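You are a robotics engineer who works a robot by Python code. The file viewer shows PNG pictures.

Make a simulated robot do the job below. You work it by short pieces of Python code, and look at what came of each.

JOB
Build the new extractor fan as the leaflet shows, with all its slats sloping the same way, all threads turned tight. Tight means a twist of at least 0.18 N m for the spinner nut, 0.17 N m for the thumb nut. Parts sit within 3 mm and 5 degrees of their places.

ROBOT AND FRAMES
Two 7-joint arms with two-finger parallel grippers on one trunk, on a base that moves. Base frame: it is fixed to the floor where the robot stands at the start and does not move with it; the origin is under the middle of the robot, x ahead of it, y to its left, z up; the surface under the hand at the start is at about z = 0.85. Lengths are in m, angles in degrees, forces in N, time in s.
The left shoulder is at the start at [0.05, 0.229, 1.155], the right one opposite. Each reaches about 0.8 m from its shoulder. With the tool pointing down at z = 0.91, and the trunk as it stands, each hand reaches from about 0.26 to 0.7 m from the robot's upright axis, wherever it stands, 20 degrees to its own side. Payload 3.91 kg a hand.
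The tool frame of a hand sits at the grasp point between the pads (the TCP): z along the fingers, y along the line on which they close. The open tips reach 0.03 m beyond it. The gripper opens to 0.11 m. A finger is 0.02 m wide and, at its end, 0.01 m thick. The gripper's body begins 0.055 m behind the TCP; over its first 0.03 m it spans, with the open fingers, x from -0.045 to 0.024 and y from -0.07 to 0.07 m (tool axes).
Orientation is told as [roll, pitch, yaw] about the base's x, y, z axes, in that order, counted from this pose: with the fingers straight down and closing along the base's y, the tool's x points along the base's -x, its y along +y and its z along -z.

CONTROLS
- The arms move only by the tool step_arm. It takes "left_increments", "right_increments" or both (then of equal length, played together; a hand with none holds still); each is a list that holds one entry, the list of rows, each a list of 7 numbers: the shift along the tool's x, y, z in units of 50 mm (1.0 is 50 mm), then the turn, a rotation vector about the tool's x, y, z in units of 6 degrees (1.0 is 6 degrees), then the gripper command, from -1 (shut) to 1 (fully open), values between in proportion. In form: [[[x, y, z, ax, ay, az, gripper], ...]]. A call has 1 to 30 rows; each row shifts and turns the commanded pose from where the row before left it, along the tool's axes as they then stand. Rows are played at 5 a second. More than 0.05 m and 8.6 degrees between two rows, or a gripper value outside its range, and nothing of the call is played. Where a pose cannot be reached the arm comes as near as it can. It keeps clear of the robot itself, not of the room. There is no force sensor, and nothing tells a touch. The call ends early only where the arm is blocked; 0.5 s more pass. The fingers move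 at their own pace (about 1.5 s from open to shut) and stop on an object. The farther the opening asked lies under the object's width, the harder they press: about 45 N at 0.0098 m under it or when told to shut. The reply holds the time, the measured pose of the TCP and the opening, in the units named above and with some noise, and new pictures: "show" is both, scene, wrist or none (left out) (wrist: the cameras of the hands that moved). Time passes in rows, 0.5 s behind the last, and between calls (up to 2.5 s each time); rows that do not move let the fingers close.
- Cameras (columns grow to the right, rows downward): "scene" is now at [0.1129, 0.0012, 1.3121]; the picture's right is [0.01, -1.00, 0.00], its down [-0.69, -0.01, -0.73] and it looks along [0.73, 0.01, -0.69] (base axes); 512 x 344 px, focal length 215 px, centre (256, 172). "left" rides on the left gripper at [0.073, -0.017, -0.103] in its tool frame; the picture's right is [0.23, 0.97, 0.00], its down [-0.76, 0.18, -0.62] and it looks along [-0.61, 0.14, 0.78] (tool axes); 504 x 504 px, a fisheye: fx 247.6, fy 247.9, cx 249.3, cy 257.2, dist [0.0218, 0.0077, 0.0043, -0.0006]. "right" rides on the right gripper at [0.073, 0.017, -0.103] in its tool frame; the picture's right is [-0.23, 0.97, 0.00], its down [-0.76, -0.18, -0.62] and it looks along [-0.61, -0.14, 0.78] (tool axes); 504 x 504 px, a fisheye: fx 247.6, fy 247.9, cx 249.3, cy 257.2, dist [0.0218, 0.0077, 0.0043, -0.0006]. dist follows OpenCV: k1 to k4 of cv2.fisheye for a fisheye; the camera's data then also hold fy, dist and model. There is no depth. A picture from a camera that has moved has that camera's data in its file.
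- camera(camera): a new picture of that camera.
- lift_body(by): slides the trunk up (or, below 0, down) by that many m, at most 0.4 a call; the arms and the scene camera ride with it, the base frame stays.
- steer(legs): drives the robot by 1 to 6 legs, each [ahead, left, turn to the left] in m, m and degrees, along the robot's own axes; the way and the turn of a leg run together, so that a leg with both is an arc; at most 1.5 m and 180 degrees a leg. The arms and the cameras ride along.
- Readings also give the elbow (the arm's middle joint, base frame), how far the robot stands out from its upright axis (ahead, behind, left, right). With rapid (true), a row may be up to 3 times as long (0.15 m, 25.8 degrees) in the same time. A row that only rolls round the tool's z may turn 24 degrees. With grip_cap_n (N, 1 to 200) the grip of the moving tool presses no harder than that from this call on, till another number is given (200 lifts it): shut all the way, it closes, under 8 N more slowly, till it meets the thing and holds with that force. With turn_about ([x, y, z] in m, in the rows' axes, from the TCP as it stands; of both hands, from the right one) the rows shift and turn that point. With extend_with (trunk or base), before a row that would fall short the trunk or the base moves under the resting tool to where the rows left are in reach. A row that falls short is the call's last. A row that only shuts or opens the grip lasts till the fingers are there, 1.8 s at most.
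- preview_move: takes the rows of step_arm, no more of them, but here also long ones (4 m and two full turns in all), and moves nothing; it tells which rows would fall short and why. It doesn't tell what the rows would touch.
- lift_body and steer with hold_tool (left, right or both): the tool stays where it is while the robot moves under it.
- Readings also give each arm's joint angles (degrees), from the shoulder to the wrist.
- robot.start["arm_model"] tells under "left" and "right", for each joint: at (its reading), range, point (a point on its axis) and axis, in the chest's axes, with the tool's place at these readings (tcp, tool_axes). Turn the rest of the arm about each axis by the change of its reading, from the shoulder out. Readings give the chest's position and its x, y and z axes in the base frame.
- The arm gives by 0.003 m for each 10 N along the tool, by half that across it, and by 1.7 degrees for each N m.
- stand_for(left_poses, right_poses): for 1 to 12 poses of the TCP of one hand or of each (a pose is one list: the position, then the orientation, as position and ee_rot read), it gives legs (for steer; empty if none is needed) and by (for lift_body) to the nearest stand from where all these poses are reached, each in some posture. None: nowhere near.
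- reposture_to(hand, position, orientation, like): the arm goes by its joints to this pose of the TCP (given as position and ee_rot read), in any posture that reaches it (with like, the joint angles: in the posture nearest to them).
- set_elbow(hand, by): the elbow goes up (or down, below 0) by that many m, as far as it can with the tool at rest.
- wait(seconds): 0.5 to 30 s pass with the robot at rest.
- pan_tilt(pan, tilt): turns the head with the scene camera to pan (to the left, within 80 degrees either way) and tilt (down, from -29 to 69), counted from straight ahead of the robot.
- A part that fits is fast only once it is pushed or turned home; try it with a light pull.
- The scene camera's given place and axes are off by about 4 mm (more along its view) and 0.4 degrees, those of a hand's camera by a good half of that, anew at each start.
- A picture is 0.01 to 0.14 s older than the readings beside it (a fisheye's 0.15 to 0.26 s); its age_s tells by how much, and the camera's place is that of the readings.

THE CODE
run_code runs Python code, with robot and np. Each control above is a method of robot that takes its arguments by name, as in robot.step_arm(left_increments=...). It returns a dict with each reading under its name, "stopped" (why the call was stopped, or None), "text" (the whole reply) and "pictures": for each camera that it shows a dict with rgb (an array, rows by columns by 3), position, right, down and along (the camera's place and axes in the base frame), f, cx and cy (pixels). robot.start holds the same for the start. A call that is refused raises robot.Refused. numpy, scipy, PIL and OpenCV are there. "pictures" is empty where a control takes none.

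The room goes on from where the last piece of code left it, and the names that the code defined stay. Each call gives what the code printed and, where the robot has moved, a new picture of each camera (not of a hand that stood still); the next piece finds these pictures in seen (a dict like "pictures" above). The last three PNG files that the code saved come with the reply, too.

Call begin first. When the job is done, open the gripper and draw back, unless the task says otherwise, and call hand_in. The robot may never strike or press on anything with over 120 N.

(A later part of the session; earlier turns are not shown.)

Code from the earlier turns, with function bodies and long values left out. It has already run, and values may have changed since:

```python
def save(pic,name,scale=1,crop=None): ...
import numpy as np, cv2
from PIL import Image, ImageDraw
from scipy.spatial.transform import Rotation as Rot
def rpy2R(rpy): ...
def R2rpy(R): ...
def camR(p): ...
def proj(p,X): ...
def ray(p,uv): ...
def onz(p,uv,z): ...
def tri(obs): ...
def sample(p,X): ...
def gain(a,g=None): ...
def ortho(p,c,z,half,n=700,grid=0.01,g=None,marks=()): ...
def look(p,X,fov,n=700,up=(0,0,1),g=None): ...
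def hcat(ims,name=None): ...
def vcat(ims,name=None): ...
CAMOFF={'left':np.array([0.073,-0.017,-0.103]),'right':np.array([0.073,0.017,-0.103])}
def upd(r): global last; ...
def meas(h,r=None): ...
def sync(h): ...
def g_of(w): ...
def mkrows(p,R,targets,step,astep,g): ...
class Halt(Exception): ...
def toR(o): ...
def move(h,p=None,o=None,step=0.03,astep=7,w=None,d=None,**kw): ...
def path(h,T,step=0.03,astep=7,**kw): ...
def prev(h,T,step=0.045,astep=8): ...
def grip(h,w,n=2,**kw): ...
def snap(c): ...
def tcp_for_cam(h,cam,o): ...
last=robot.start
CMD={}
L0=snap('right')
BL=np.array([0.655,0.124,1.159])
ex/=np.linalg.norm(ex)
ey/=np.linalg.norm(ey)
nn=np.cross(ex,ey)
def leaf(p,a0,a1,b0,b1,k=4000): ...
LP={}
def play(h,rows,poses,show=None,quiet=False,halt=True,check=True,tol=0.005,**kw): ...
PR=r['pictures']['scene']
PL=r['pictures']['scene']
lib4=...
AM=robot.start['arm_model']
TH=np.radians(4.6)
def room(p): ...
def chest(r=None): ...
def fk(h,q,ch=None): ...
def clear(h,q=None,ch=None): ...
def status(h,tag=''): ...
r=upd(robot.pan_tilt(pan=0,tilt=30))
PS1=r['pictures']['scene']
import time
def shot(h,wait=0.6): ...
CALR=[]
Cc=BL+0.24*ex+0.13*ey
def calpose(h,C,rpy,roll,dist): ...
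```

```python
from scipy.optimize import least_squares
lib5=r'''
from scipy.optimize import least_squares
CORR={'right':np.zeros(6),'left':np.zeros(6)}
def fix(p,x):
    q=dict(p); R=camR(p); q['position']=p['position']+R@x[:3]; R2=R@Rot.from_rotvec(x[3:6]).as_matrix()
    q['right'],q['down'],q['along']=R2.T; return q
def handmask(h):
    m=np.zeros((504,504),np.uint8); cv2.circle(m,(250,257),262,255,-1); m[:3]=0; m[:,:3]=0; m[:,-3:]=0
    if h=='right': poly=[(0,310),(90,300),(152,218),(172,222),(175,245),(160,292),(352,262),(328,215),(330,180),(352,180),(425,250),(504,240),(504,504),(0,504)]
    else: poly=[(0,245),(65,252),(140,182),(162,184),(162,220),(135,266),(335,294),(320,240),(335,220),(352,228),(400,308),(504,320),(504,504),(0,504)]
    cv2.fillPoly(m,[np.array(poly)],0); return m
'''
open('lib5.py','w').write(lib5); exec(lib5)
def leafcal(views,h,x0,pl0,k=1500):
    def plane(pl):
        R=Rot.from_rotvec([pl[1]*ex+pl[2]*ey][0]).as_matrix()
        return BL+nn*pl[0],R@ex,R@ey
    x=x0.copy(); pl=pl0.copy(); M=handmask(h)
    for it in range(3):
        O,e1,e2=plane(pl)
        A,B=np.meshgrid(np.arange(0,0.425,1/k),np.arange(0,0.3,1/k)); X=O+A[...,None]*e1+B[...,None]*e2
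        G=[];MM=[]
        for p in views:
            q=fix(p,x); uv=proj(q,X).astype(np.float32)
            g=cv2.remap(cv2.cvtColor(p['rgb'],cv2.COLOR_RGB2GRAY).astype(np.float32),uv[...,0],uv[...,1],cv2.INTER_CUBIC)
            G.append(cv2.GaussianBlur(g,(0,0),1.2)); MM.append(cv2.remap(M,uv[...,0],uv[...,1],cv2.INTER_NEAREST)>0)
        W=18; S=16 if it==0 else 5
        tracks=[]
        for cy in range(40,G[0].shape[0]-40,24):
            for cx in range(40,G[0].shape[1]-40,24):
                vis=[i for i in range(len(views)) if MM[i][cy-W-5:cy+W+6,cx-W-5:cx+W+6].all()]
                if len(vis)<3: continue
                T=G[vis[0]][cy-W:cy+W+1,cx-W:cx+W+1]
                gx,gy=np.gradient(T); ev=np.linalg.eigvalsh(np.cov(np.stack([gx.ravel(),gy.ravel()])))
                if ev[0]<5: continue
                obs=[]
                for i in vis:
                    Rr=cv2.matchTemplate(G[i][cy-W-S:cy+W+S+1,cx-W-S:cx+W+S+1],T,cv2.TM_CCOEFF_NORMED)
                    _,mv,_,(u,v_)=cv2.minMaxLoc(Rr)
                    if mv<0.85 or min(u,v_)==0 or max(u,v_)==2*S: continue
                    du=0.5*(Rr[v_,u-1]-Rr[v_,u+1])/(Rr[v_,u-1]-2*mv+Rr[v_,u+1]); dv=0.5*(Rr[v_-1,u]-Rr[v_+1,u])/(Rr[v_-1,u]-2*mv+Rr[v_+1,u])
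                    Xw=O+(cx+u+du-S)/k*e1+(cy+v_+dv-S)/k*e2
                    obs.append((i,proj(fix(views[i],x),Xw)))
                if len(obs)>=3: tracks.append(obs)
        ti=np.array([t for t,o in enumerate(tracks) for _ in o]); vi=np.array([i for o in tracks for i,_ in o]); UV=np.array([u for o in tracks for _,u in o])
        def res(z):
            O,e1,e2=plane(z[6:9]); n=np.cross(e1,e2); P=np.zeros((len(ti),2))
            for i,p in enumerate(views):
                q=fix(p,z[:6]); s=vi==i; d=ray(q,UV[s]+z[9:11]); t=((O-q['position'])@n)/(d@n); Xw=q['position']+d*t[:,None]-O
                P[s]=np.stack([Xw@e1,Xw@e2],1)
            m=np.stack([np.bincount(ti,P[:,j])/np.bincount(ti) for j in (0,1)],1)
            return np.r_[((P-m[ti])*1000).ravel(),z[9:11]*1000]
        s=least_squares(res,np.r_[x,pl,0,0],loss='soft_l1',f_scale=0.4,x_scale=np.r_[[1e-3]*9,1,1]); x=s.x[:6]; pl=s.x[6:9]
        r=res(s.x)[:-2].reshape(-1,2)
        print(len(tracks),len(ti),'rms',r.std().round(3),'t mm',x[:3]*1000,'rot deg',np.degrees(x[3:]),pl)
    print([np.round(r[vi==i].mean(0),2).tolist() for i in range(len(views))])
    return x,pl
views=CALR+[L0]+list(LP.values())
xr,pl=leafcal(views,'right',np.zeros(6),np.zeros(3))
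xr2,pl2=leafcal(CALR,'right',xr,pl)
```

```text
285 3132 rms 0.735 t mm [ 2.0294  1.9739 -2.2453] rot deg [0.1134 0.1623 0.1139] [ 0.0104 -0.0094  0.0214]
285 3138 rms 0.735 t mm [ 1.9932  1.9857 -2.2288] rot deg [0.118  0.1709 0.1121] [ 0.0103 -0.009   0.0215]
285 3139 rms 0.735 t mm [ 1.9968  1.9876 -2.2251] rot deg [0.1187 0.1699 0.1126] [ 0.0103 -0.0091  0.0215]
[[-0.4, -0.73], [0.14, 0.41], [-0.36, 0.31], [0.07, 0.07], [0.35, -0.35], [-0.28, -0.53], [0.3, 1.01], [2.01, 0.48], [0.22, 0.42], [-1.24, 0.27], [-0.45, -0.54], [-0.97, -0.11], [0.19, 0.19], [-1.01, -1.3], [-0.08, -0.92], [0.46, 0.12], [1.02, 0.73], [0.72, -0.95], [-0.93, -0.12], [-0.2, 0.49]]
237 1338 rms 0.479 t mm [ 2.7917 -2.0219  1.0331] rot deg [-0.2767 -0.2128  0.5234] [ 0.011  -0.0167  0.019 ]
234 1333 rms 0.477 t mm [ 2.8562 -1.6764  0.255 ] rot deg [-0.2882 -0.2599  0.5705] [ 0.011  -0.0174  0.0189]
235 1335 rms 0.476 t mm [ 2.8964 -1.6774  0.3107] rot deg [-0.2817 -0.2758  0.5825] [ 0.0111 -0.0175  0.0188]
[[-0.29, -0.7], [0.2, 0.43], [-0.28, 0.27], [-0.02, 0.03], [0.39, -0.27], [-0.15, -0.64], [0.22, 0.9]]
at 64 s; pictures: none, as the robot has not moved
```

```python
S=[]
for i in range(6):
    r=robot.camera(camera='right'); p=r['pictures']['right']
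    print([k for k in r.keys()] if i==0 else '',p['position'],p['along'],p['right'],p['age_s'])
    r=upd(robot.wait(seconds=0.5)); print('   ',r['right_position'],r['right_ee_rot'],r['right_joint angles'],r['chest position'],r['robot x, y, heading'])
    S.append(p)
for c in CALR: print(c['R'].T@(c['position']-c['tcp']),np.degrees(Rot.from_matrix((CALR[0]['R'].T@camR(CALR[0])).T@c['R'].T@camR(c)).as_rotvec()))
g=[cv2.cvtColor(s['rgb'],cv2.COLOR_RGB2GRAY).astype(np.float32)[30:220,60:330] for s in S]
print([np.round(cv2.phaseCorrelate(g[0],x)[0],2) for x in g])
```

```text
['stopped', 'text', 'taken', 'pictures'] [ 0.5038 -0.188   1.3187] [0.9578 0.0915 0.2724] [-0.1915  0.9101  0.3676] 0.214
    [0.6261, -0.173, 1.3487] [25.3, -67.8, -6.8] [112.7, 43.4, -80.6, 87.8, -108.1, 53.3, -136.4] [-0.0002, 0.0005, 1.1857] [-0.0021, -0.0011, 0.2]
 [ 0.5038 -0.1881  1.3187] [0.9578 0.0912 0.2723] [-0.1912  0.91    0.3679] 0.192
    [0.6261, -0.173, 1.3487] [25.3, -67.8, -6.8] [112.7, 43.4, -80.6, 87.8, -108.1, 53.3, -136.4] [-0.0002, 0.0005, 1.1857] [-0.0021, -0.0011, 0.2]
 [ 0.5038 -0.1881  1.3187] [0.9578 0.0912 0.2723] [-0.1913  0.91    0.3679] 0.203
    [0.6261, -0.173, 1.3487] [25.3, -67.8, -6.8] [112.7, 43.4, -80.6, 87.8, -108.1, 53.3, -136.4] [-0.0002, 0.0005, 1.1857] [-0.0021, -0.0011, 0.2]
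 [ 0.5038 -0.188   1.3187] [0.9578 0.0912 0.2724] [-0.1913  0.91    0.3679] 0.214
    [0.6261, -0.173, 1.3487] [25.3, -67.8, -6.8] [112.7, 43.4, -80.6, 87.8, -108.1, 53.3, -136.4] [-0.0002, 0.0005, 1.1857] [-0.0021, -0.0011, 0.2]
 [ 0.5038 -0.188   1.3187] [0.9578 0.0913 0.2724] [-0.1913  0.91    0.3678] 0.191
    [0.6261, -0.173, 1.3487] [25.3, -67.8, -6.8] [112.7, 43.4, -80.6, 87.8, -108.1, 53.3, -136.4] [-0.0002, 0.0005, 1.1857] [-0.0021, -0.0011, 0.2]
 [ 0.5038 -0.188   1.3187] [0.9578 0.0913 0.2724] [-0.1913  0.91    0.3678] 0.202
    [0.6261, -0.173, 1.3487] [25.3, -67.8, -6.8] [112.7, 43.4, -80.6, 87.8, -108.1, 53.3, -136.4] [-0.0002, 0.0005, 1.1857] [-0.0021, -0.0011, 0.2]
[ 0.075   0.0159 -0.1033] [-0. -0.  0.]
[ 0.0728  0.0161 -0.1025] [-0.1118  0.1158 -0.0059]
[ 0.0727  0.0177 -0.1024] [-0.0111  0.0604 -0.0311]
[ 0.0723  0.0179 -0.1029] [-0.0343  0.0812 -0.0198]
[ 0.0718  0.0165 -0.1045] [ 0.0795 -0.0051 -0.154 ]
[ 0.073   0.016  -0.1037] [-0.0964  0.2298  0.0868]
[ 0.073   0.0157 -0.1025] [-0.0943  0.0774  0.0459]
[array([0., 0.]), array([0.15, 0.04]), array([0.14, 0.01]), array([ 0.11, -0.  ]), array([0.07, 0.02]), array([0.07, 0.02])]
at 67 s; pictures: scene
```

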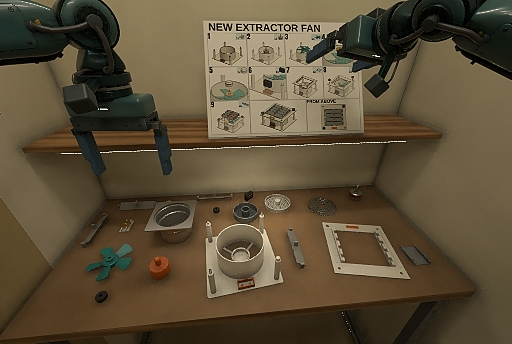

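```python
cp=[calpose('right',Cc,*a) for a in [((0,-55,5),0,0.27),((0,-55,5),50,0.27),((0,-55,5),100,0.27),((0,-55,5),150,0.27),((0,-45,25),110,0.25),((0,-70,25),60,0.27),((0,-70,20),10,0.25)]]
Rm=Rot.from_matrix([c['R'].T@camR(c) for c in CALR]).mean().as_matrix()
def frompose(c,p,R):
    q=dict(c); q['position']=p+R@CAMOFF['right']; q['right'],q['down'],q['along']=(R@Rm).T; return q
print('tcp reading'); leafcal([frompose(c,c['tcp'],c['R']) for c in CALR],'right',xr,pl)
print('commanded'); leafcal([frompose(c,*k) for c,k in zip(CALR,cp)],'right',xr,pl)
for c,k in zip(CALR,cp):
    Rt=camR(c)@Rm.T; pt=c['position']-Rt@CAMOFF['right']
    print('cam-cmd',np.round((pt-k[0])*1000,1),np.degrees(Rot.from_matrix(Rt@k[1].T).as_rotvec()).round(2),' read-cmd',np.round((c['tcp']-k[0])*1000,1),np.degrees(Rot.from_matrix(c['R']@k[1].T).as_rotvec()).round(2))
```

```text
tcp reading
239 1347 rms 0.445 t mm [ 1.3435 -1.9828  1.1689] rot deg [-0.0524  0.6384 -0.4577] [ 0.0076 -0.0118  0.016 ]
241 1360 rms 0.443 t mm [ 1.3779 -2.0017  1.3039] rot deg [-0.0384  0.6158 -0.4301] [ 0.0076 -0.0121  0.0161]
242 1362 rms 0.442 t mm [ 1.3802 -2.0173  1.3226] rot deg [-0.0395  0.6148 -0.4295] [ 0.0076 -0.012   0.0161]
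[[-0.23, 0.23], [0.19, -0.06], [0.39, -0.37], [0.11, 0.57], [0.01, 0.25], [-0.51, -0.98], [0.1, 0.3]]
commanded
243 1366 rms 0.449 t mm [ 1.0678 -4.2473  6.2071] rot deg [-0.0458  0.3759  0.0966] [ 0.0069 -0.0169  0.019 ]
236 1328 rms 0.411 t mm [ 0.9872 -4.3477  6.539 ] rot deg [-0.0298  0.4235  0.0552] [ 0.007  -0.0173  0.0194]
237 1332 rms 0.411 t mm [ 0.9883 -4.2701  6.4009] rot deg [-0.0294  0.4216  0.0558] [ 0.007  -0.0173  0.0195]
[[-0.14, 0.22], [0.26, -0.61], [-0.12, -0.42], [-0.06, 0.12], [0.69, 0.35], [-0.71, 0.38], [0.18, -0.07]]
cam-cmd [-2.1 -1.1  0.3] [ 0.09 -0.14  0.21]  read-cmd [-0.9  0.3  1.9] [ 0.07 -0.19  0.28]
cam-cmd [-0.9 -0.1  1.8] [-0.01 -0.17  0.04]  read-cmd [-1.1  0.7  2.4] [ 0.03 -0.11  0.07]
cam-cmd [-1.2  0.3  1.6] [ 0.14 -0.2  -0.02]  read-cmd [-2.1  0.5  1.5] [ 0.12 -0.21 -0.06]
cam-cmd [-0.6 -0.1  0.9] [-0.11 -0.16  0.13]  read-cmd [-0.7  1.   1. ] [-0.11 -0.16  0.12]
cam-cmd [-1.9 -0.3  1. ] [0.27 0.06 0.38]  read-cmd [-0.8  0.9  0.7] [ 0.22 -0.04  0.21]
cam-cmd [-1.8 -0.4  1.1] [-0.02 -0.02  0.14]  read-cmd [-1.2  0.5  1.3] [-0.09  0.16  0.13]
cam-cmd [ 0.2 -0.2  2.6] [-0.06 -0.1   0.18]  read-cmd [-0.5  0.9  2.8] [-0.12 -0.05  0.19]
at 67 s; pictures: none, as the robot has not moved
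```

```python
move('right',(0.52,-0.12,1.25),(0,-20,0))
move('right',(0.50,-0.08,1.15),(0,0,0))
upd(robot.lift_body(by=-0.06)); sync('left'); sync('right'); print(last['chest position'])
HV=[]
for p,o in [((0.53,-0.02,1.04),(0,0,10)),((0.52,0.0,1.01),(0,-20,10)),((0.52,-0.03,1.03),(0,0,-40)),((0.51,-0.03,1.03),(0,0,-90))]:
    move('right',p,o); HV.append(shot('right'))
hcat([look(c,(0.535,-0.005,0.88),75,750,up=(1,0,0)) for c in HV[:2]],'a.png')
hcat([look(c,(0.535,-0.005,0.88),75,750,up=(1,0,0)) for c in HV[2:]],'b.png')
```

```text
right t=69 pos [ 0.5192 -0.1185  1.2512] rpy [ -0.2 -19.9   0.5] open 0.1101 err [-0.8  1.5  1.2] [-0.2  0.1  0.4] J [120, 27, -88, 82, -82, 98, -125] elb [ 0.3  -0.35  1.33] clr wall,shelf (0.14, 0.277) 
 right t=70 pos [ 0.4995 -0.0788  1.1495] rpy [0.  0.  0.3] open 0.1101 err [-0.5  1.2 -0.5] [-0.   0.   0.3] J [110, 21, -91, 78, -73, 100, -122] elb [ 0.33 -0.32  1.28] clr wall,shelf (0.171, 0.174) 
[0.0004, 0.0011, 1.1245]
 right t=73 pos [ 0.5285 -0.0209  1.0404] rpy [-0.1  0.1  9.5] open 0.1101 err [-1.5 -0.9  0.4] [-0.1  0.1 -0.5] J [104, 9, -93, 66, -78, 95, -133] elb [ 0.35 -0.26  1.2 ] clr wall,shelf (0.231, 0.069) 
 right t=74 pos [ 0.5207 -0.0014  1.0092] rpy [  0.  -19.9   9.8] open 0.1101 err [ 0.7 -1.4 -0.8] [-0.   0.1 -0.2] J [104, 15, -96, 88, -94, 79, -116] elb [ 0.34 -0.29  1.19] clr wall,shelf (0.199, 0.122) 
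 right t=77 pos [ 0.5198 -0.0301  1.0289] rpy [  0.    0.  -40.3] open 0.1101 err [-0.2 -0.1 -1.1] [-0.  -0.  -0.3] J [103, 13, -93, 72, -78, 94, -81] elb [ 0.35 -0.28  1.19] clr wall,shelf (0.213, 0.074) 
 right t=79 pos [ 0.5104 -0.031   1.029 ] rpy [  0.1   0.  -90.2] open 0.1101 err [ 0.4 -1.  -1. ] [-0.  -0.1 -0.2] J [106, 13, -97, 74, -74, 91, -29] elb [ 0.34 -0.28  1.21] clr wall,shelf (0.209, 0.082)
at 80 s; pictures: scene, right, left, a.png, b.png
```

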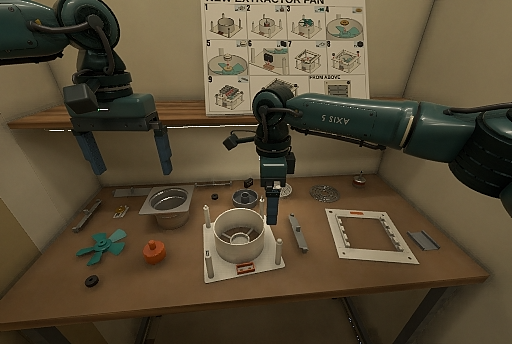

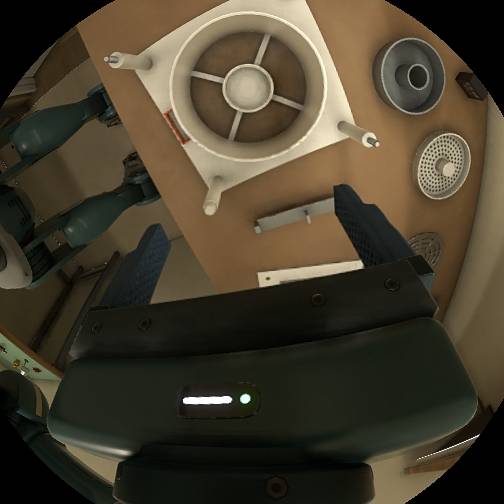

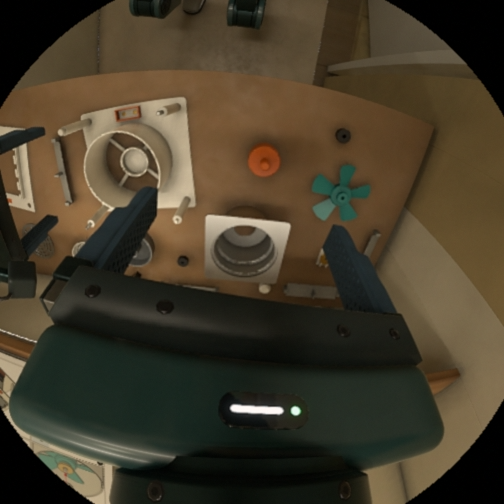

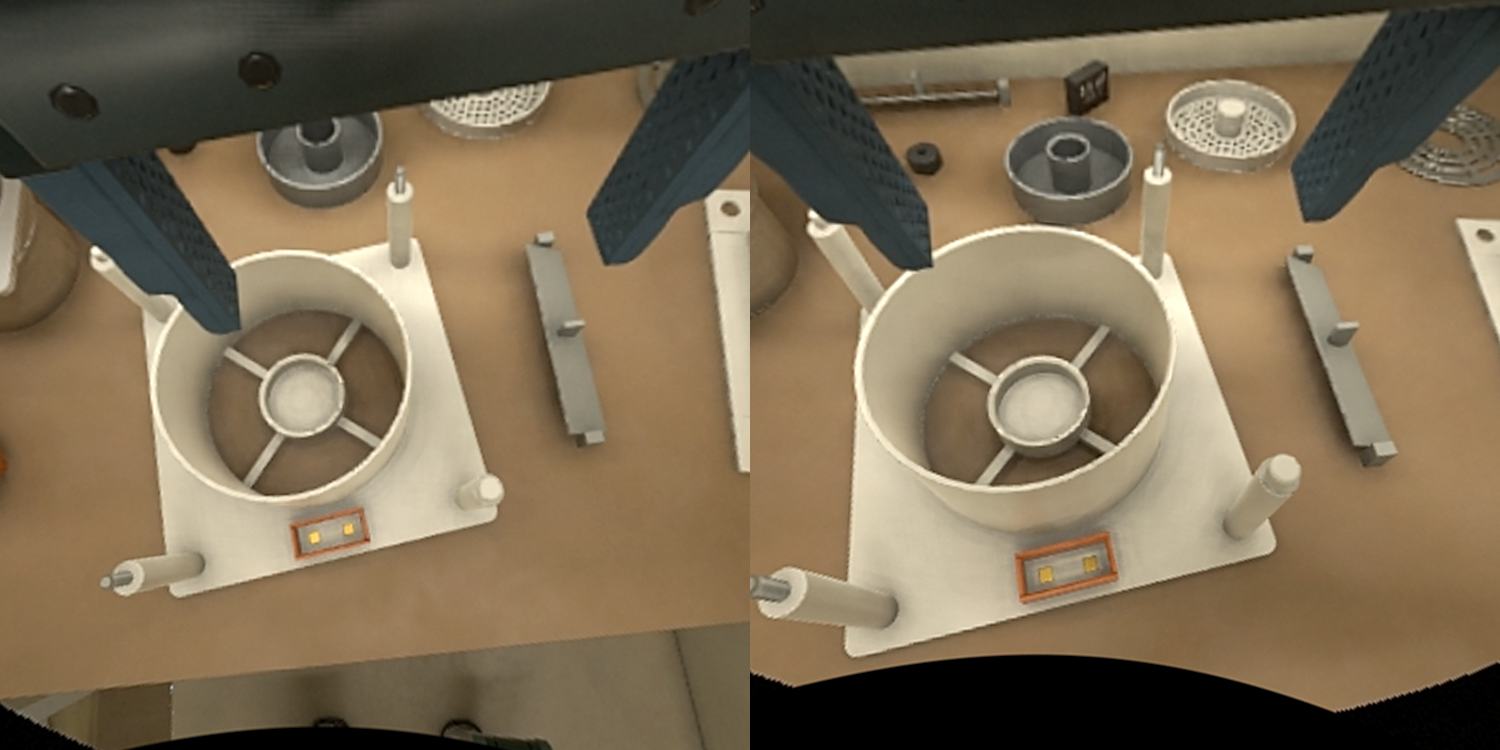

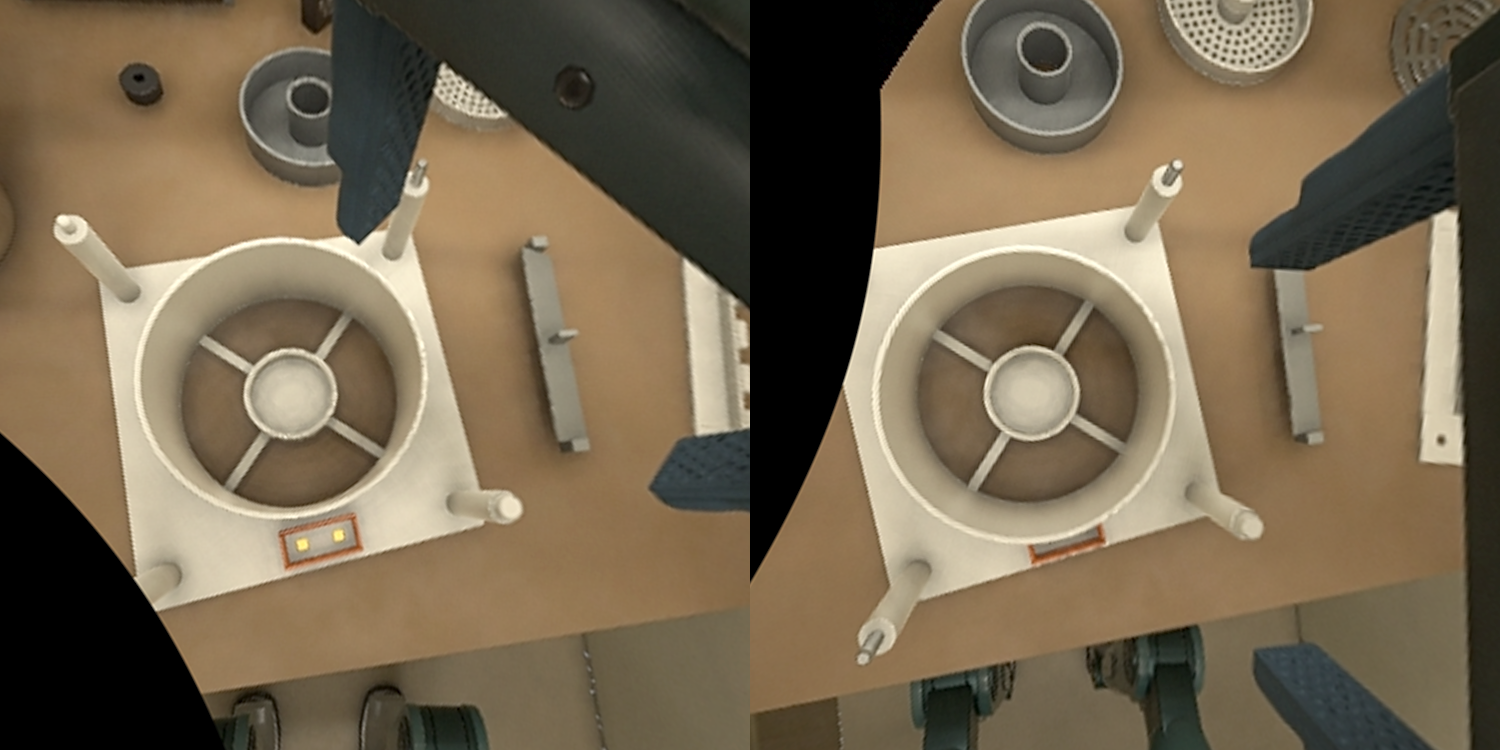

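```python
move('right',(0.50,-0.10,1.06),(0,0,0))
move('right',(0.55,-0.15,1.08),(0,-55,4.6)); SH1=shot('right')
move('right',(0.55,-0.15,1.22),(0,-55,4.6)); SH2=shot('right')
V1=look(SH1,(0.645,-0.15,1.145),50,750); V2=look(SH2,(0.645,-0.15,1.145),50,750)
hcat([V1,V2],'a.png')
save(look(SH1,(0.78,-0.1,0.87),100,1400),'b.png')
```

```text
right t=83 pos [ 0.5001 -0.1005  1.0602] rpy [-0.3  0.   0.2] open 0.1101 err [ 0.1 -0.5  0.2] [-0.3 -0.   0.2] J [106, 25, -90, 82, -77, 99, -122] elb [ 0.33 -0.34  1.2 ] clr wall,shelf (0.149, 0.112) 
 right t=85 pos [ 0.5493 -0.1504  1.0782] rpy [ -0.2 -55.    4.6] open 0.1101 err [-0.7 -0.4 -1.8] [-0.1 -0.  -0.2] J [105, 46, -96, 116, -131, 70, -105] elb [ 0.27 -0.44  1.18] clr wall,shelf (0.058, 0.196) 
 right t=87 pos [ 0.549  -0.1505  1.22  ] rpy [ -0.2 -54.9   4.5] open 0.1101 err [-1.  -0.5  0. ] [-0.1  0.1 -0.3] J [118, 42, -87, 104, -112, 78, -119] elb [ 0.26 -0.42  1.24] clr wall,shelf (0.076, 0.247)
at 88 s; pictures: scene, right, a.png, b.png
```

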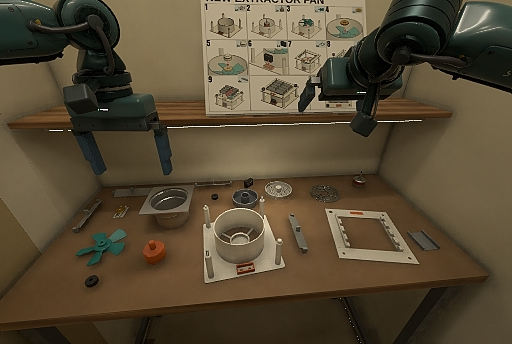

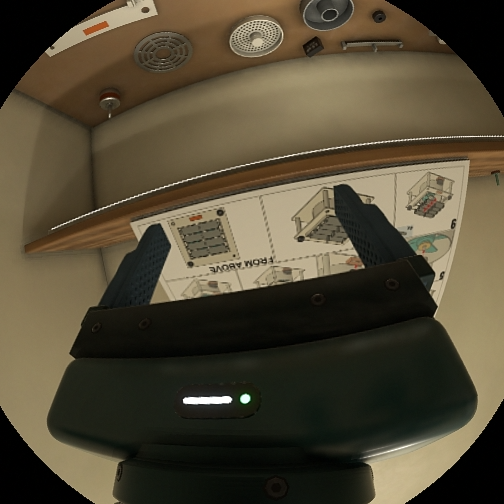

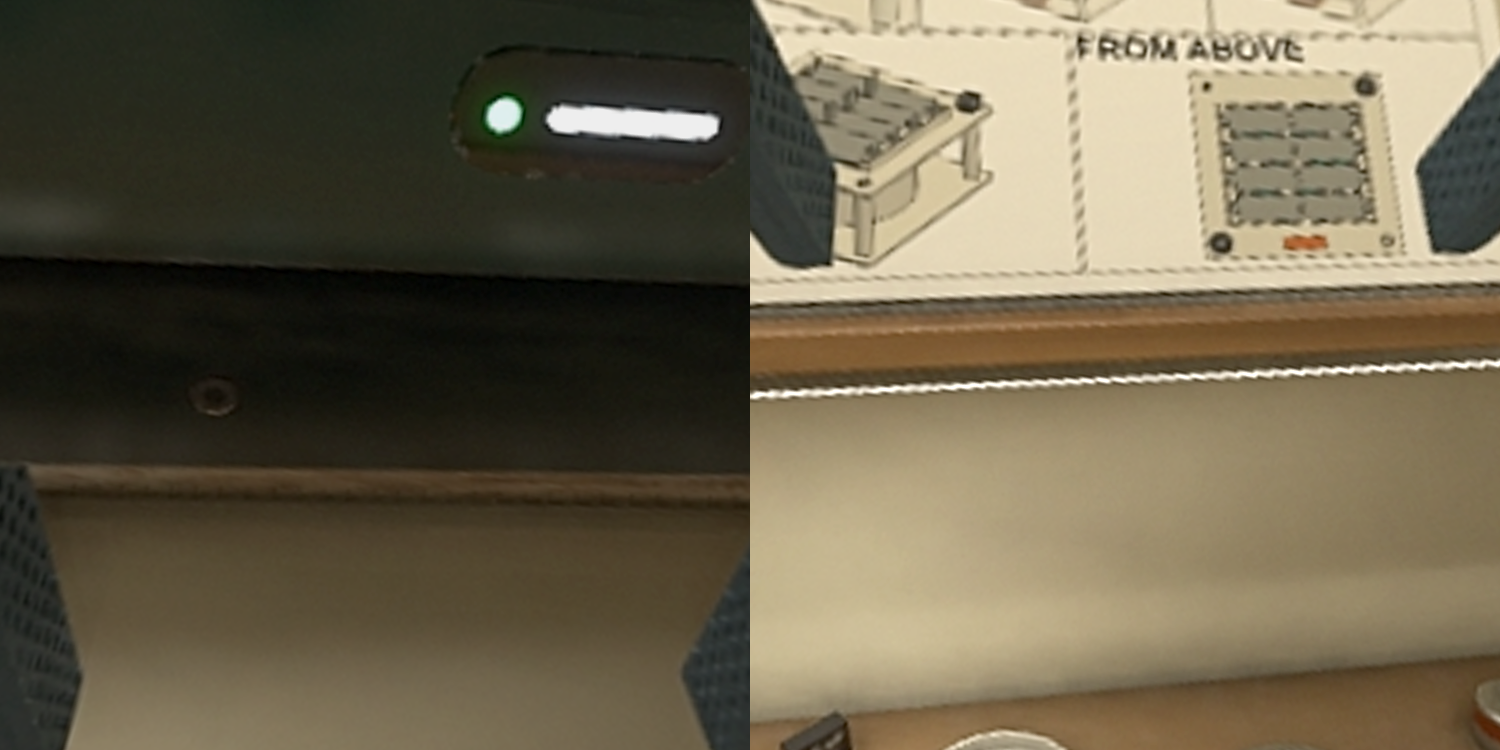

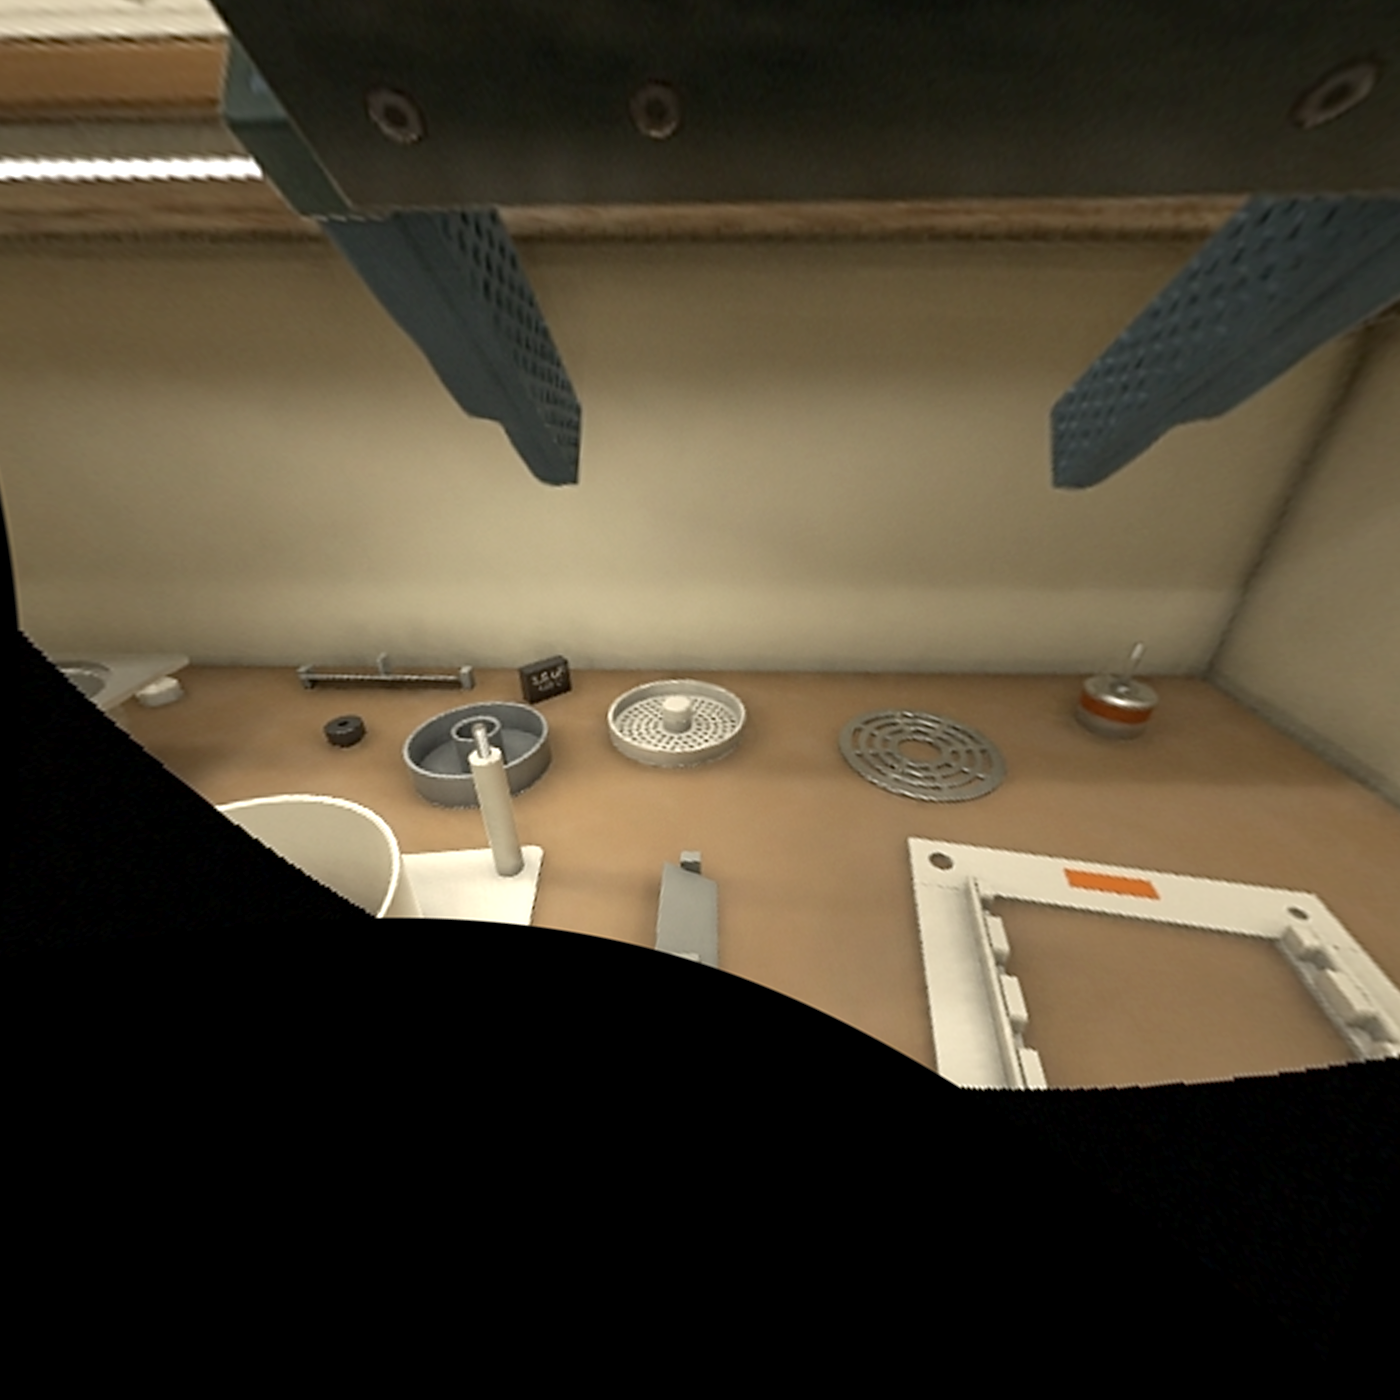

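```python
Vb=look(SH1,(0.78,-0.1,0.87),100,1400)
def line2(obs):
    A=np.zeros((2,2)); b=np.zeros(2)
    for p,uv in obs:
        o=room(p['position'])[[0,2]]; d=room(ray(p,uv))[[0,2]]; d/=np.linalg.norm(d); M=np.eye(2)-np.outer(d,d); A+=M; b+=M@o
    return np.linalg.solve(A,b)
print('top',line2([(Vb,(100,42)),(V2,(375,320))]))
print('bot',line2([(Vb,(100,113)),(V2,(375,357))]))
print('led',line2([(Vb,(100,166)),(V2,(375,383))]))
print('led',room(ray(Vb,(100,179))),room(Vb['position']))
print('under back',room(ray(Vb,(700,238))))
print(room(onz(Vb,[(250,667),(800,672),(1205,676),(1395,810)],0.85)))
print(room(onz(V2,[(20,333),(730,303)],1.16)))
# wrist size from the scene picture
t,R,pts,axs=fk('left',last['left_joint angles']); print(pts[5],axs[5],proj(seen['scene'],pts[5]))
im=Image.fromarray(PS1['rgb']).resize((1536,1032),Image.LANCZOS)
print(proj(PS1,[[0.4772,-0.1488,1.1018+0.19],[0.4772,-0.1488,1.1018+0.24]])*3)
```

```text
top [0.6455 1.1578]
bot [0.6511 1.1443]
led [0.6577 1.1334]
led [0.7515 0.6403 0.1593] [ 0.4102 -0.1778  1.0777]
under back [0.9889 0.0428 0.1423]
[[ 0.844   0.2278  0.85  ]
 [ 0.855  -0.2431  0.85  ]
 [ 0.8623 -0.5799  0.85  ]
 [ 0.693  -0.5727  0.85  ]]
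[[ 0.6335 -0.1029  1.16  ]
 [ 0.646  -0.3171  1.16  ]]
[0.4601 0.2195 1.331 ] [ 0.6968  0.7173 -0.0021] [86.9576 23.097 ]
[[1091.7845   76.1492]
 [1121.731   -67.7816]]
at 88 s; pictures: none, as the robot has not moved
```

```python
move('right',(0.50,-0.10,1.15),(0,-10,0))
move('right',(0.505,-0.01,1.00),(0,0,40),quiet=True); HV.append(shot('right'))
for p,yaw in [((0.53,-0.01,1.0),0),((0.51,-0.03,1.0),-45),((0.51,-0.04,1.0),-90),((0.485,-0.04,1.0),-135),((0.47,-0.01,1.0),-180),((0.48,0.02,1.0),-225),((0.51,0.02,1.0),-265)]:
    move('right',p,(0,0,yaw),astep=8); HV.append(shot('right'))
hcat([Image.fromarray(c['rgb']) for c in HV[4:8]],'a.png'); hcat([Image.fromarray(c['rgb']) for c in HV[8:]],'b.png')
```

```text
right t=90 pos [ 0.4999 -0.1014  1.1496] rpy [ 0.1 -9.7 -0.1] open 0.1101 err [-0.1 -1.4 -0.4] [ 0.1  0.3 -0.1] J [115, 25, -87, 83, -77, 101, -121] elb [ 0.31 -0.34  1.25] clr wall,shelf (0.148, 0.193) 
 right t=93 pos [ 0.5294 -0.0111  0.9989] rpy [ 0.1  0.1 -0.3] open 0.1101 err [-0.6 -1.1 -1.1] [ 0.1  0.1 -0.3] J [99, 8, -93, 67, -81, 92, -122] elb [ 0.35 -0.26  1.18] clr wall,shelf (0.234, 0.052) 
 right t=95 pos [ 0.5089 -0.0309  0.9989] rpy [  0.2   0.  -45.1] open 0.1101 err [-1.1 -0.9 -1.1] [ 0.1 -0.1 -0.1] J [101, 14, -95, 77, -80, 90, -73] elb [ 0.35 -0.28  1.18] clr wall,shelf (0.203, 0.074) 
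 right t=98 pos [ 0.5091 -0.0402  0.9993] rpy [  0.   -0.1 -90.1] open 0.1101 err [-0.9 -0.2 -0.7] [-0.1  0.  -0.1] J [104, 16, -98, 77, -76, 88, -29] elb [ 0.34 -0.29  1.19] clr wall,shelf (0.197, 0.075) 
 right t=100 pos [ 0.4854 -0.0409  0.9998] rpy [   0.1    0.1 -135.2] open 0.1101 err [ 0.4 -0.9 -0.2] [-0.  -0.1 -0.2] J [106, 18, -100, 85, -74, 86, 20] elb [ 0.34 -0.31  1.21] clr wall,shelf (0.185, 0.099) 
 right t=102 pos [ 0.4686 -0.01    0.9997] rpy [ -0.1   0.1 179.9] open 0.1101 err [-1.4  0.  -0.3] [ 0.1 -0.1 -0.1] J [109, 13, -104, 85, -71, 83, 69] elb [ 0.34 -0.28  1.22] clr wall,shelf (0.208, 0.112) 
 right t=104 pos [0.4788 0.0199 0.9984] rpy [  0.2  -0.1 134.8] open 0.1101 err [-1.2 -0.1 -1.6] [-0.1  0.2 -0.2] J [111, 6, -108, 77, -66, 81, 111] elb [ 0.34 -0.24  1.23] clr wall,shelf (0.246, 0.099) 
 right t=106 pos [0.5095 0.019  0.999 ] rpy [ 0.3 -0.1 94.7] open 0.1101 err [-0.5 -1.  -1. ] [ 0.1  0.3 -0.3] J [111, 3, -112, 68, -62, 80, 144] elb [ 0.34 -0.23  1.23] clr wall,shelf (0.263, 0.069)
at 107 s; pictures: scene, right
```

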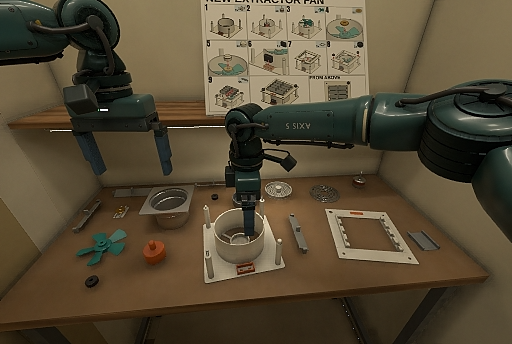

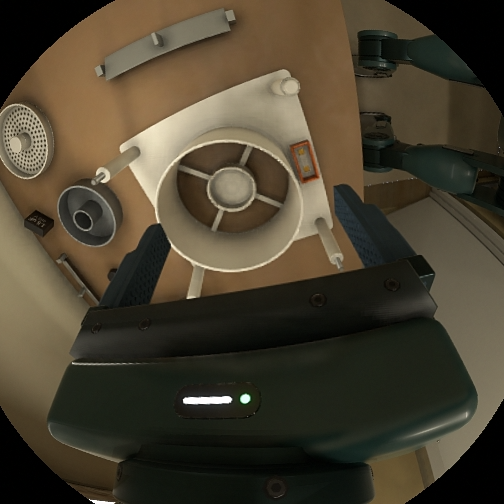

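```python
lib6=r'''
from scipy.ndimage import map_coordinates, gaussian_filter1d
MASK={h:handmask(h) for h in('left','right')}
def gray(p,ch=None):
    a=p['rgb'].astype(np.float32)
    return a.mean(2) if ch is None else a@np.array(ch,np.float32)
def circ_edges(p,c,r,span=0.003,sign=1,n=90,ch=None,thr=3,mask=None,ang=None,mode='edge'):
    G=gray(p,ch); a=np.linspace(0,2*np.pi,n,endpoint=False) if ang is None else np.radians(ang); s=np.arange(-span,span+1e-9,0.0001)
    X=np.array(c)+np.stack([np.cos(a)[:,None]*(r+s),np.sin(a)[:,None]*(r+s),0*a[:,None]*s],-1)
    uv=proj(p,X); I=map_coordinates(G,[uv[...,1],uv[...,0]],order=3,mode='nearest')
    D=sign*gaussian_filter1d(I,3,axis=1,order=1 if mode=='edge' else 0,mode='nearest')*10
    if sign==0: D=np.abs(gaussian_filter1d(I,3,axis=1,order=1,mode='nearest')*10)
    k=D.argmax(1); i=np.arange(len(a)); U=uv[i,k]
    ok=(k>1)&(k<len(s)-2)&(D[i,k]>thr)&(U.min(1)>2)&(U.max(1)<501)
    if mask is not None: ok&=mask[np.clip(U[:,1].astype(int),0,503),np.clip(U[:,0].astype(int),0,503)]>0
    return U[ok]
def avgpose(p,Rm):
    """average the camera's given pose with the one from the TCP reading"""
    q=dict(p); h=p['hand']
    q['position']=0.5*(p['position']+p['tcp']+p['R']@CAMNOM[h][0])
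    q['right'],q['down'],q['along']=Rot.from_matrix([camR(p),p['R']@CAMNOM[h][1]]).mean().as_matrix().T
    return q
'''
open('lib6.py','w').write(lib6); exec(lib6)
allr=CALR+HV+[SH1,SH2]
CAMNOM={'right':(np.mean([c['R'].T@(c['position']-c['tcp']) for c in allr],0),Rot.from_matrix([c['R'].T@camR(c) for c in allr]).mean().as_matrix())}
print(CAMNOM, np.std([c['R'].T@(c['position']-c['tcp']) for c in allr],0))
va=look(HV[0],(0.535,-0.005,0.88),75,750,up=(1,0,0)); vb=look(HV[3],(0.535,-0.005,0.88),75,750,up=(1,0,0))
ob=[(va,(155,385)),(va,(408,370)),(va,(285,254)),(va,(275,500)),(vb,(126,395)),(vb,(422,392)),(vb,(275,249)),(vb,(275,540))]
s=least_squares(lambda z:[np.linalg.norm(onz(p,u,z[2])[:2]-z[:2])-z[3] for p,u in ob],[0.53,0,0.92,0.06]); print(s.x,s.fun); rim=s.x
def rimcal(views,x,rim,usex=True,iters=(0.004,0.002,0.0015)):
    for span in iters:
        E=[circ_edges(fix(p,x),rim[:3],rim[3],span,1,mask=MASK[p['hand']],thr=8) for p in views]
        def res(z):
            xx=z[:6] if usex else x
            return np.concatenate([(np.linalg.norm(onz(fix(p,xx),e,z[8])[:,:2]-z[6:8],axis=1)-z[9])*1000 for p,e in zip(views,E)]+[z[:3]/0.003*2,z[3:6]/0.005*2])
        s=least_squares(res,np.r_[x,rim],loss='soft_l1',f_scale=0.3,x_scale=1e-3); rim=s.x[6:]
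        if usex: x=s.x[:6]
    print('rms',s.fun.std().round(2),'t',x[:3]*1000,'r',np.degrees(x[3:]),'rim',rim)
    out=[]
    for p,e in zip(views,E):
        s=least_squares(lambda z:(np.linalg.norm(onz(fix(p,x),e,z[2])[:,:2]-z[:2],axis=1)-rim[3])*1000,rim[:3],loss='soft_l1',f_scale=0.2,x_scale=1e-3)
        out.append(np.r_[(s.x-rim[:3])*1000,np.median(np.abs(s.fun)),len(e)])
    print(np.round(out,2).T)
    return x,rim
print('cam'); x1,r1=rimcal(HV,np.zeros(6),rim)
print('avg'); x2,r2=rimcal([avgpose(p,0) for p in HV],np.zeros(6),rim)
def tcppose(p):
    q=dict(p); h=p['hand']; q['position']=p['tcp']+p['R']@CAMNOM[h][0]; q['right'],q['down'],q['along']=(p['R']@CAMNOM[h][1]).T; return q
print('tcp'); x3,r3=rimcal([tcppose(p) for p in HV],np.zeros(6),rim)
```

```text
{'right': (array([ 0.0729,  0.0166, -0.103 ]), array([[-0.2274, -0.7617, -0.6068],
       [ 0.9738, -0.1778, -0.1417],
       [ 0.    , -0.6231,  0.7821]]))} [0.0012 0.0008 0.0007]
[0.527  0.0412 0.9169 0.0626] [-0.0024  0.0011  0.0013 -0.001   0.0019 -0.0015 -0.0009  0.0016]
cam
rms 0.6 t [ 2.4413  3.6803 -6.1622] r [-0.0183 -0.1036  0.451 ] rim [0.5297 0.0425 0.9207 0.0628]
[[ 0.25  0.35  1.11 -0.42 -0.47 -0.16 -0.26  1.08  0.03 -0.59 -0.19 -0.17]
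 [ 0.91 -0.68 -0.33  0.53 -0.71 -0.37  0.38 -0.12  0.1   0.71 -0.49  0.24]
 [-0.48 -0.31 -0.67 -0.15  0.54  0.33 -0.29 -0.15  0.1  -0.3  -0.42 -0.01]
 [ 0.12  0.12  0.1   0.09  0.14  0.09  0.11  0.07  0.1   0.1   0.18  0.2 ]
 [79.   86.   90.   90.   52.   79.   83.   75.   75.   90.   80.   82.  ]]
avg
rms 0.46 t [ 2.7844  1.7651 -2.541 ] r [-0.0147 -0.2769  0.5254] rim [0.5293 0.0419 0.9198 0.0618]
[[-0.49  0.26  0.48 -0.12  0.2  -0.07 -0.29  0.45  0.09 -0.7  -0.31  0.01]
 [ 0.24 -0.49  0.15  0.16 -0.48 -0.17  0.27  0.    0.03  0.59 -0.25  0.09]
 [ 0.79 -0.24 -0.42  0.13  0.44  0.05 -0.58 -0.1  -0.03  0.03 -0.71  0.13]
 [ 0.12  0.13  0.11  0.1   0.14  0.09  0.11  0.08  0.1   0.13  0.18  0.18]
 [79.   85.   90.   90.   51.   79.   84.   75.   75.   90.   81.   82.  ]]
tcp
rms 0.54 t [3.4639 0.3205 0.0155] r [-0.0069 -0.5983  0.7579] rim [0.5293 0.0415 0.9187 0.0611]
[[-1.03  0.1  -0.1   0.24  1.07  0.15 -0.06 -0.07  0.36 -0.7  -0.33  0.19]
 [-0.39 -0.23  0.66 -0.24 -0.1   0.06  0.16  0.19 -0.04  0.43 -0.18 -0.05]
 [ 1.97 -0.09 -0.2   0.22  0.13 -0.17 -0.92 -0.04 -0.09  0.32 -0.9   0.3 ]
 [ 0.09  0.12  0.1   0.09  0.13  0.1   0.11  0.08  0.13  0.12  0.17  0.2 ]
 [79.   85.   90.   90.   51.   79.   84.   75.   76.   90.   81.   83.  ]]
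at 107 s; pictures: none, as the robot has not moved
```

```python
def leaftracks(views,h,x,pl,k=1500):
    R=Rot.from_rotvec(pl[1]*ex+pl[2]*ey).as_matrix(); O,e1,e2=BL+nn*pl[0],R@ex,R@ey; M=MASK[h]
    A,B=np.meshgrid(np.arange(0,0.425,1/k),np.arange(0,0.3,1/k)); X=O+A[...,None]*e1+B[...,None]*e2
    G=[];MM=[]
    for p in views:
        uv=proj(fix(p,x),X).astype(np.float32)
        G.append(cv2.GaussianBlur(cv2.remap(gray(p),uv[...,0],uv[...,1],cv2.INTER_CUBIC),(0,0),1.2)); MM.append(cv2.remap(M,uv[...,0],uv[...,1],cv2.INTER_NEAREST)>0)
    W=18;S=7;tracks=[]
    for cy in range(40,G[0].shape[0]-40,36):
        for cx in range(40,G[0].shape[1]-40,36):
            vis=[i for i in range(len(views)) if MM[i][cy-W-5:cy+W+6,cx-W-5:cx+W+6].all()]
            if len(vis)<3: continue
            T=G[vis[0]][cy-W:cy+W+1,cx-W:cx+W+1]; gx,gy=np.gradient(T)
            if np.linalg.eigvalsh(np.cov(np.stack([gx.ravel(),gy.ravel()])))[0]<5: continue
            obs=[]
            for i in vis:
                Rr=cv2.matchTemplate(G[i][cy-W-S:cy+W+S+1,cx-W-S:cx+W+S+1],T,cv2.TM_CCOEFF_NORMED); _,mv,_,(u,v_)=cv2.minMaxLoc(Rr)
                if mv<0.85 or min(u,v_)==0 or max(u,v_)==2*S: continue
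                du=0.5*(Rr[v_,u-1]-Rr[v_,u+1])/(Rr[v_,u-1]-2*mv+Rr[v_,u+1]); dv=0.5*(Rr[v_-1,u]-Rr[v_+1,u])/(Rr[v_-1,u]-2*mv+Rr[v_+1,u])
                obs.append((i,proj(fix(views[i],x),O+(cx+u+du-S)/k*e1+(cy+v_+dv-S)/k*e2)))
            if len(obs)>=3: tracks.append(obs)
    return np.array([t for t,o in enumerate(tracks) for _ in o]),np.array([i for o in tracks for i,_ in o]),np.array([u for o in tracks for _,u in o])
def jointcal(LV,lw,RV,h,x0,pl0,rim0,intr=False,fixrim=False):
    ti,vi,UV=leaftracks(LV,h,x0,pl0) if LV else (0,0,0)
    E=[circ_edges(fix(p,x0),rim0[:3],rim0[3],0.002,1,mask=MASK[h],thr=8) for p in RV]
    nL,nR=len(LV),len(RV); sig=np.r_[[0.0005]*3,[np.radians(0.1)]*3]; w=np.r_[lw,[1.41]*nR]
    def res(z):
        x=z[:6]; pl=z[6:9]; rim=z[9:13]; I=z[13:16]; N=z[16:].reshape(-1,6); out=[]
        def cam(p,n):
            q=fix(fix(p,x),n); q['f']=p['f']*(1+I[0]); q['fy']=p['fy']*(1+I[0]); q['cx']=p['cx']+I[1]*250; q['cy']=p['cy']+I[2]*250; return q
        if nL:
            R=Rot.from_rotvec(pl[1]*ex+pl[2]*ey).as_matrix(); O,e1,e2=BL+nn*pl[0],R@ex,R@ey; n=np.cross(e1,e2); P=np.zeros((len(ti),2))
            for i,p in enumerate(LV):
                q=cam(p,N[i]); s=vi==i; d=ray(q,UV[s]); Xw=q['position']+d*(((O-q['position'])@n)/(d@n))[:,None]-O; P[s]=np.stack([Xw@e1,Xw@e2],1)
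            m=np.stack([np.bincount(ti,P[:,j])/np.bincount(ti) for j in (0,1)],1); out.append(((P-m[ti])/0.00025).ravel())
        for i,(p,e) in enumerate(zip(RV,E)):
            out.append((np.linalg.norm(onz(cam(p,N[nL+i]),e,rim[2])[:,:2]-rim[:2],axis=1)-rim[3])/0.0004)
        out=[np.sign(o)*np.sqrt(2*(np.sqrt(1+o**2)-1)) for o in out]
        res.n=[round(float(o.std()),2) for o in out]
        return np.concatenate(out+[(N/sig*w[:,None]).ravel(),x[:3]/0.003,x[3:]/0.005,I/(0.02 if intr else 1e-6),(pl-pl0)/0.1,(rim-rim0)/np.array([0.01,0.01,0.0005,0.0002] if fixrim else [1,1,1,1])])
    s=least_squares(res,np.r_[x0,pl0,rim0,0,0,0,np.zeros(6*(nL+nR))],x_scale=1e-3,max_nfev=15)
    sd=np.sqrt(np.diag(np.linalg.inv(s.jac.T@s.jac))); z=s.x
    print('t',z[:3]*1000,sd[:3]*1000,'r',np.degrees(z[3:6]),np.degrees(sd[3:6]),'\n rim',z[9:13],sd[9:13],'intr',z[13:16],sd[13:16],res.n[:3]); N=z[16:].reshape(-1,6); print(' noise',N[:,:3].std(0)*1000,np.degrees(N[:,3:].std(0)))
    return z[:6],z[6:9],z[9:13]
LV=[avgpose(p,0) for p in CALR]+[L0]+list(LP.values()); lw=[1.41]*7+[1]*(len(LV)-7)
RV=[avgpose(p,0) for p in HV]
xa,pla,rima=jointcal(LV,lw,RV,'right',x2,pl,r2)
xb,plb,rimb=jointcal(LV,lw,RV,'right',xa,pla,rima,intr=True)
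```

```text
t [ 2.1921  2.6165 -3.5451] [0.1339 0.3596 0.5062] r [0.0621 0.1386 0.091 ] [0.0301 0.0449 0.0533] 
 rim [0.5288 0.0423 0.9205 0.0619] [0.0002 0.0002 0.0008 0.0002] intr [-0.  0.  0.] [0. 0. 0.] [0.36, 0.51, 0.52]
 noise [0.5064 0.3507 0.4331] [0.0396 0.0527 0.0392]
t [ 2.3343  2.7774 -3.4625] [0.1468 0.3668 0.5233] r [-0.0071  0.2587  0.1102] [0.0501 0.066  0.0547] 
 rim [0.5288 0.0424 0.9206 0.0619] [0.0002 0.0002 0.0008 0.0002] intr [-0.0011  0.0027  0.0015] [0.0007 0.0011 0.001 ] [0.35, 0.49, 0.48]
 noise [0.513  0.3449 0.4457] [0.0386 0.0589 0.0463]
at 107 s; pictures: none, as the robot has not moved
```

```python
CORR['right']=xa; RIM=rima.copy()
def cal(p): return fix(avgpose(p,0),CORR[p['hand']])
def rimlock(q,rim=None,ret=False):
    """shift a calibrated picture so that the duct rim lies where it is known to be"""
    rim=RIM if rim is None else rim
    q=dict(q)
    for span in (0.003,0.0015):
        e=circ_edges(q,rim[:3],rim[3],span,1,mask=MASK[q['hand']],thr=8)
        s=least_squares(lambda z:np.r_[(np.linalg.norm(onz(q,e,rim[2]-z[2])[:,:2]+z[:2]-rim[:2],axis=1)-rim[3])*1000,z*300],np.zeros(3),loss='soft_l1',f_scale=0.2,x_scale=1e-3)
        q['position']=q['position']+s.x
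    return q
HC=[rimlock(cal(p)) for p in HV]
def tile(views,X,half=0.02,n=300,up=(1,0,0),cols=6,name=None,marks=()):
    vs=[]; ims=[]
    for q in views:
        d=np.linalg.norm(np.array(X)-q['position']); v=look(q,X,2*np.degrees(np.arctan(half/d)),n,up=up); vs.append(v)
        im=Image.fromarray(v['rgb']); D=ImageDraw.Draw(im,'RGBA')
        for t in range(0,n,50): D.line([(t,0),(t,5)],fill='red'); D.line([(0,t),(5,t)],fill='red')
        for m in marks:
            m=np.array(m,float)
            if m.ndim==1:
                u,w=proj(v,m); D.line([(u-4,w),(u+4,w)],fill=(255,0,0,255)); D.line([(u,w-4),(u,w+4)],fill=(255,0,0,255))
            else: D.line([tuple(x) for x in proj(v,m)],fill=(255,0,0,170))
        ims.append(im)
    vcat([hcat(ims[i:i+cols]) for i in range(0,len(ims),cols)],name)
    return vs
def ring(c,r,z=None,n=49):
    a=np.linspace(0,2*np.pi,n); z=c[2] if z is None else z
    return np.stack([c[0]+r*np.cos(a),c[1]+r*np.sin(a),z+0*a],1)
vs=[look(HC[i],(0.535,-0.005,0.88),75,750,up=(1,0,0)) for i in range(4)]
vo=[look(HV[i],(0.535,-0.005,0.88),75,750,up=(1,0,0)) for i in range(4)]
def T(obs): return tri([(HC[i],proj(HV[i],HV[i]['position']+ray(vo[i],uv))) for i,uv in obs])
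print('BR tip',T([(0,(401,169)),(1,(410,147)),(2,(422,163)),(3,(428,164))]))
print('BR top',T([(0,(400,191)),(1,(407,176)),(2,(416,183)),(3,(418,181))]))
print('FL tip',T([(0,(105,582)),(3,(113,658))]))
print('FL top',T([(0,(128,577)),(1,(32,594)),(3,(127,636))]))
print('FR tip',T([(0,(490,490)),(1,(535,469)),(2,(510,507)),(3,(501,527))]))
print('BL tip',T([(0,(95,251)),(1,(61,215)),(2,(62,220))]))
print('cup',T([(0,(302,395)),(1,(288,400)),(2,(290,393)),(3,(282,392))]))
print('gold1',T([(0,(315,538)),(1,(296,575)),(2,(302,544))]),T([(0,(348,529)),(1,(340,564)),(2,(338,535))]))
print('plate FL',T([(0,(173,596)),(1,(98,655))]),'FR',T([(0,(496,517)),(1,(524,550))]))
```

```text
BR tip (array([ 0.6258, -0.0178,  0.94  ]), [0.47, 0.2, 0.35, 0.25])
BR top (array([ 0.6249, -0.0176,  0.9248]), [0.16, 0.52, 0.47, 0.26])
FL tip (array([0.433 , 0.1021, 0.9418]), [0.25, 0.26])
FL top (array([0.4325, 0.1025, 0.9242]), [0.48, 0.65, 0.23])
FR tip (array([ 0.4691, -0.0535,  0.9319]), [0.58, 0.68, 0.18, 0.39])
BL tip (array([0.5895, 0.1404, 0.9303]), [0.29, 0.93, 0.72])
cup (array([0.5289, 0.0426, 0.8646]), [0.32, 0.27, 0.25, 0.16])
gold1 (array([0.4474, 0.0336, 0.853 ]), [0.32, 0.22, 0.2]) (array([0.452 , 0.0142, 0.8544]), [0.17, 0.24, 0.06])
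plate FL (array([0.4165, 0.1111, 0.8564]), [0.05, 0.06]) FR (array([ 0.4586, -0.0701,  0.8523]), [0.09, 0.11])
at 107 s; pictures: none, as the robot has not moved
```

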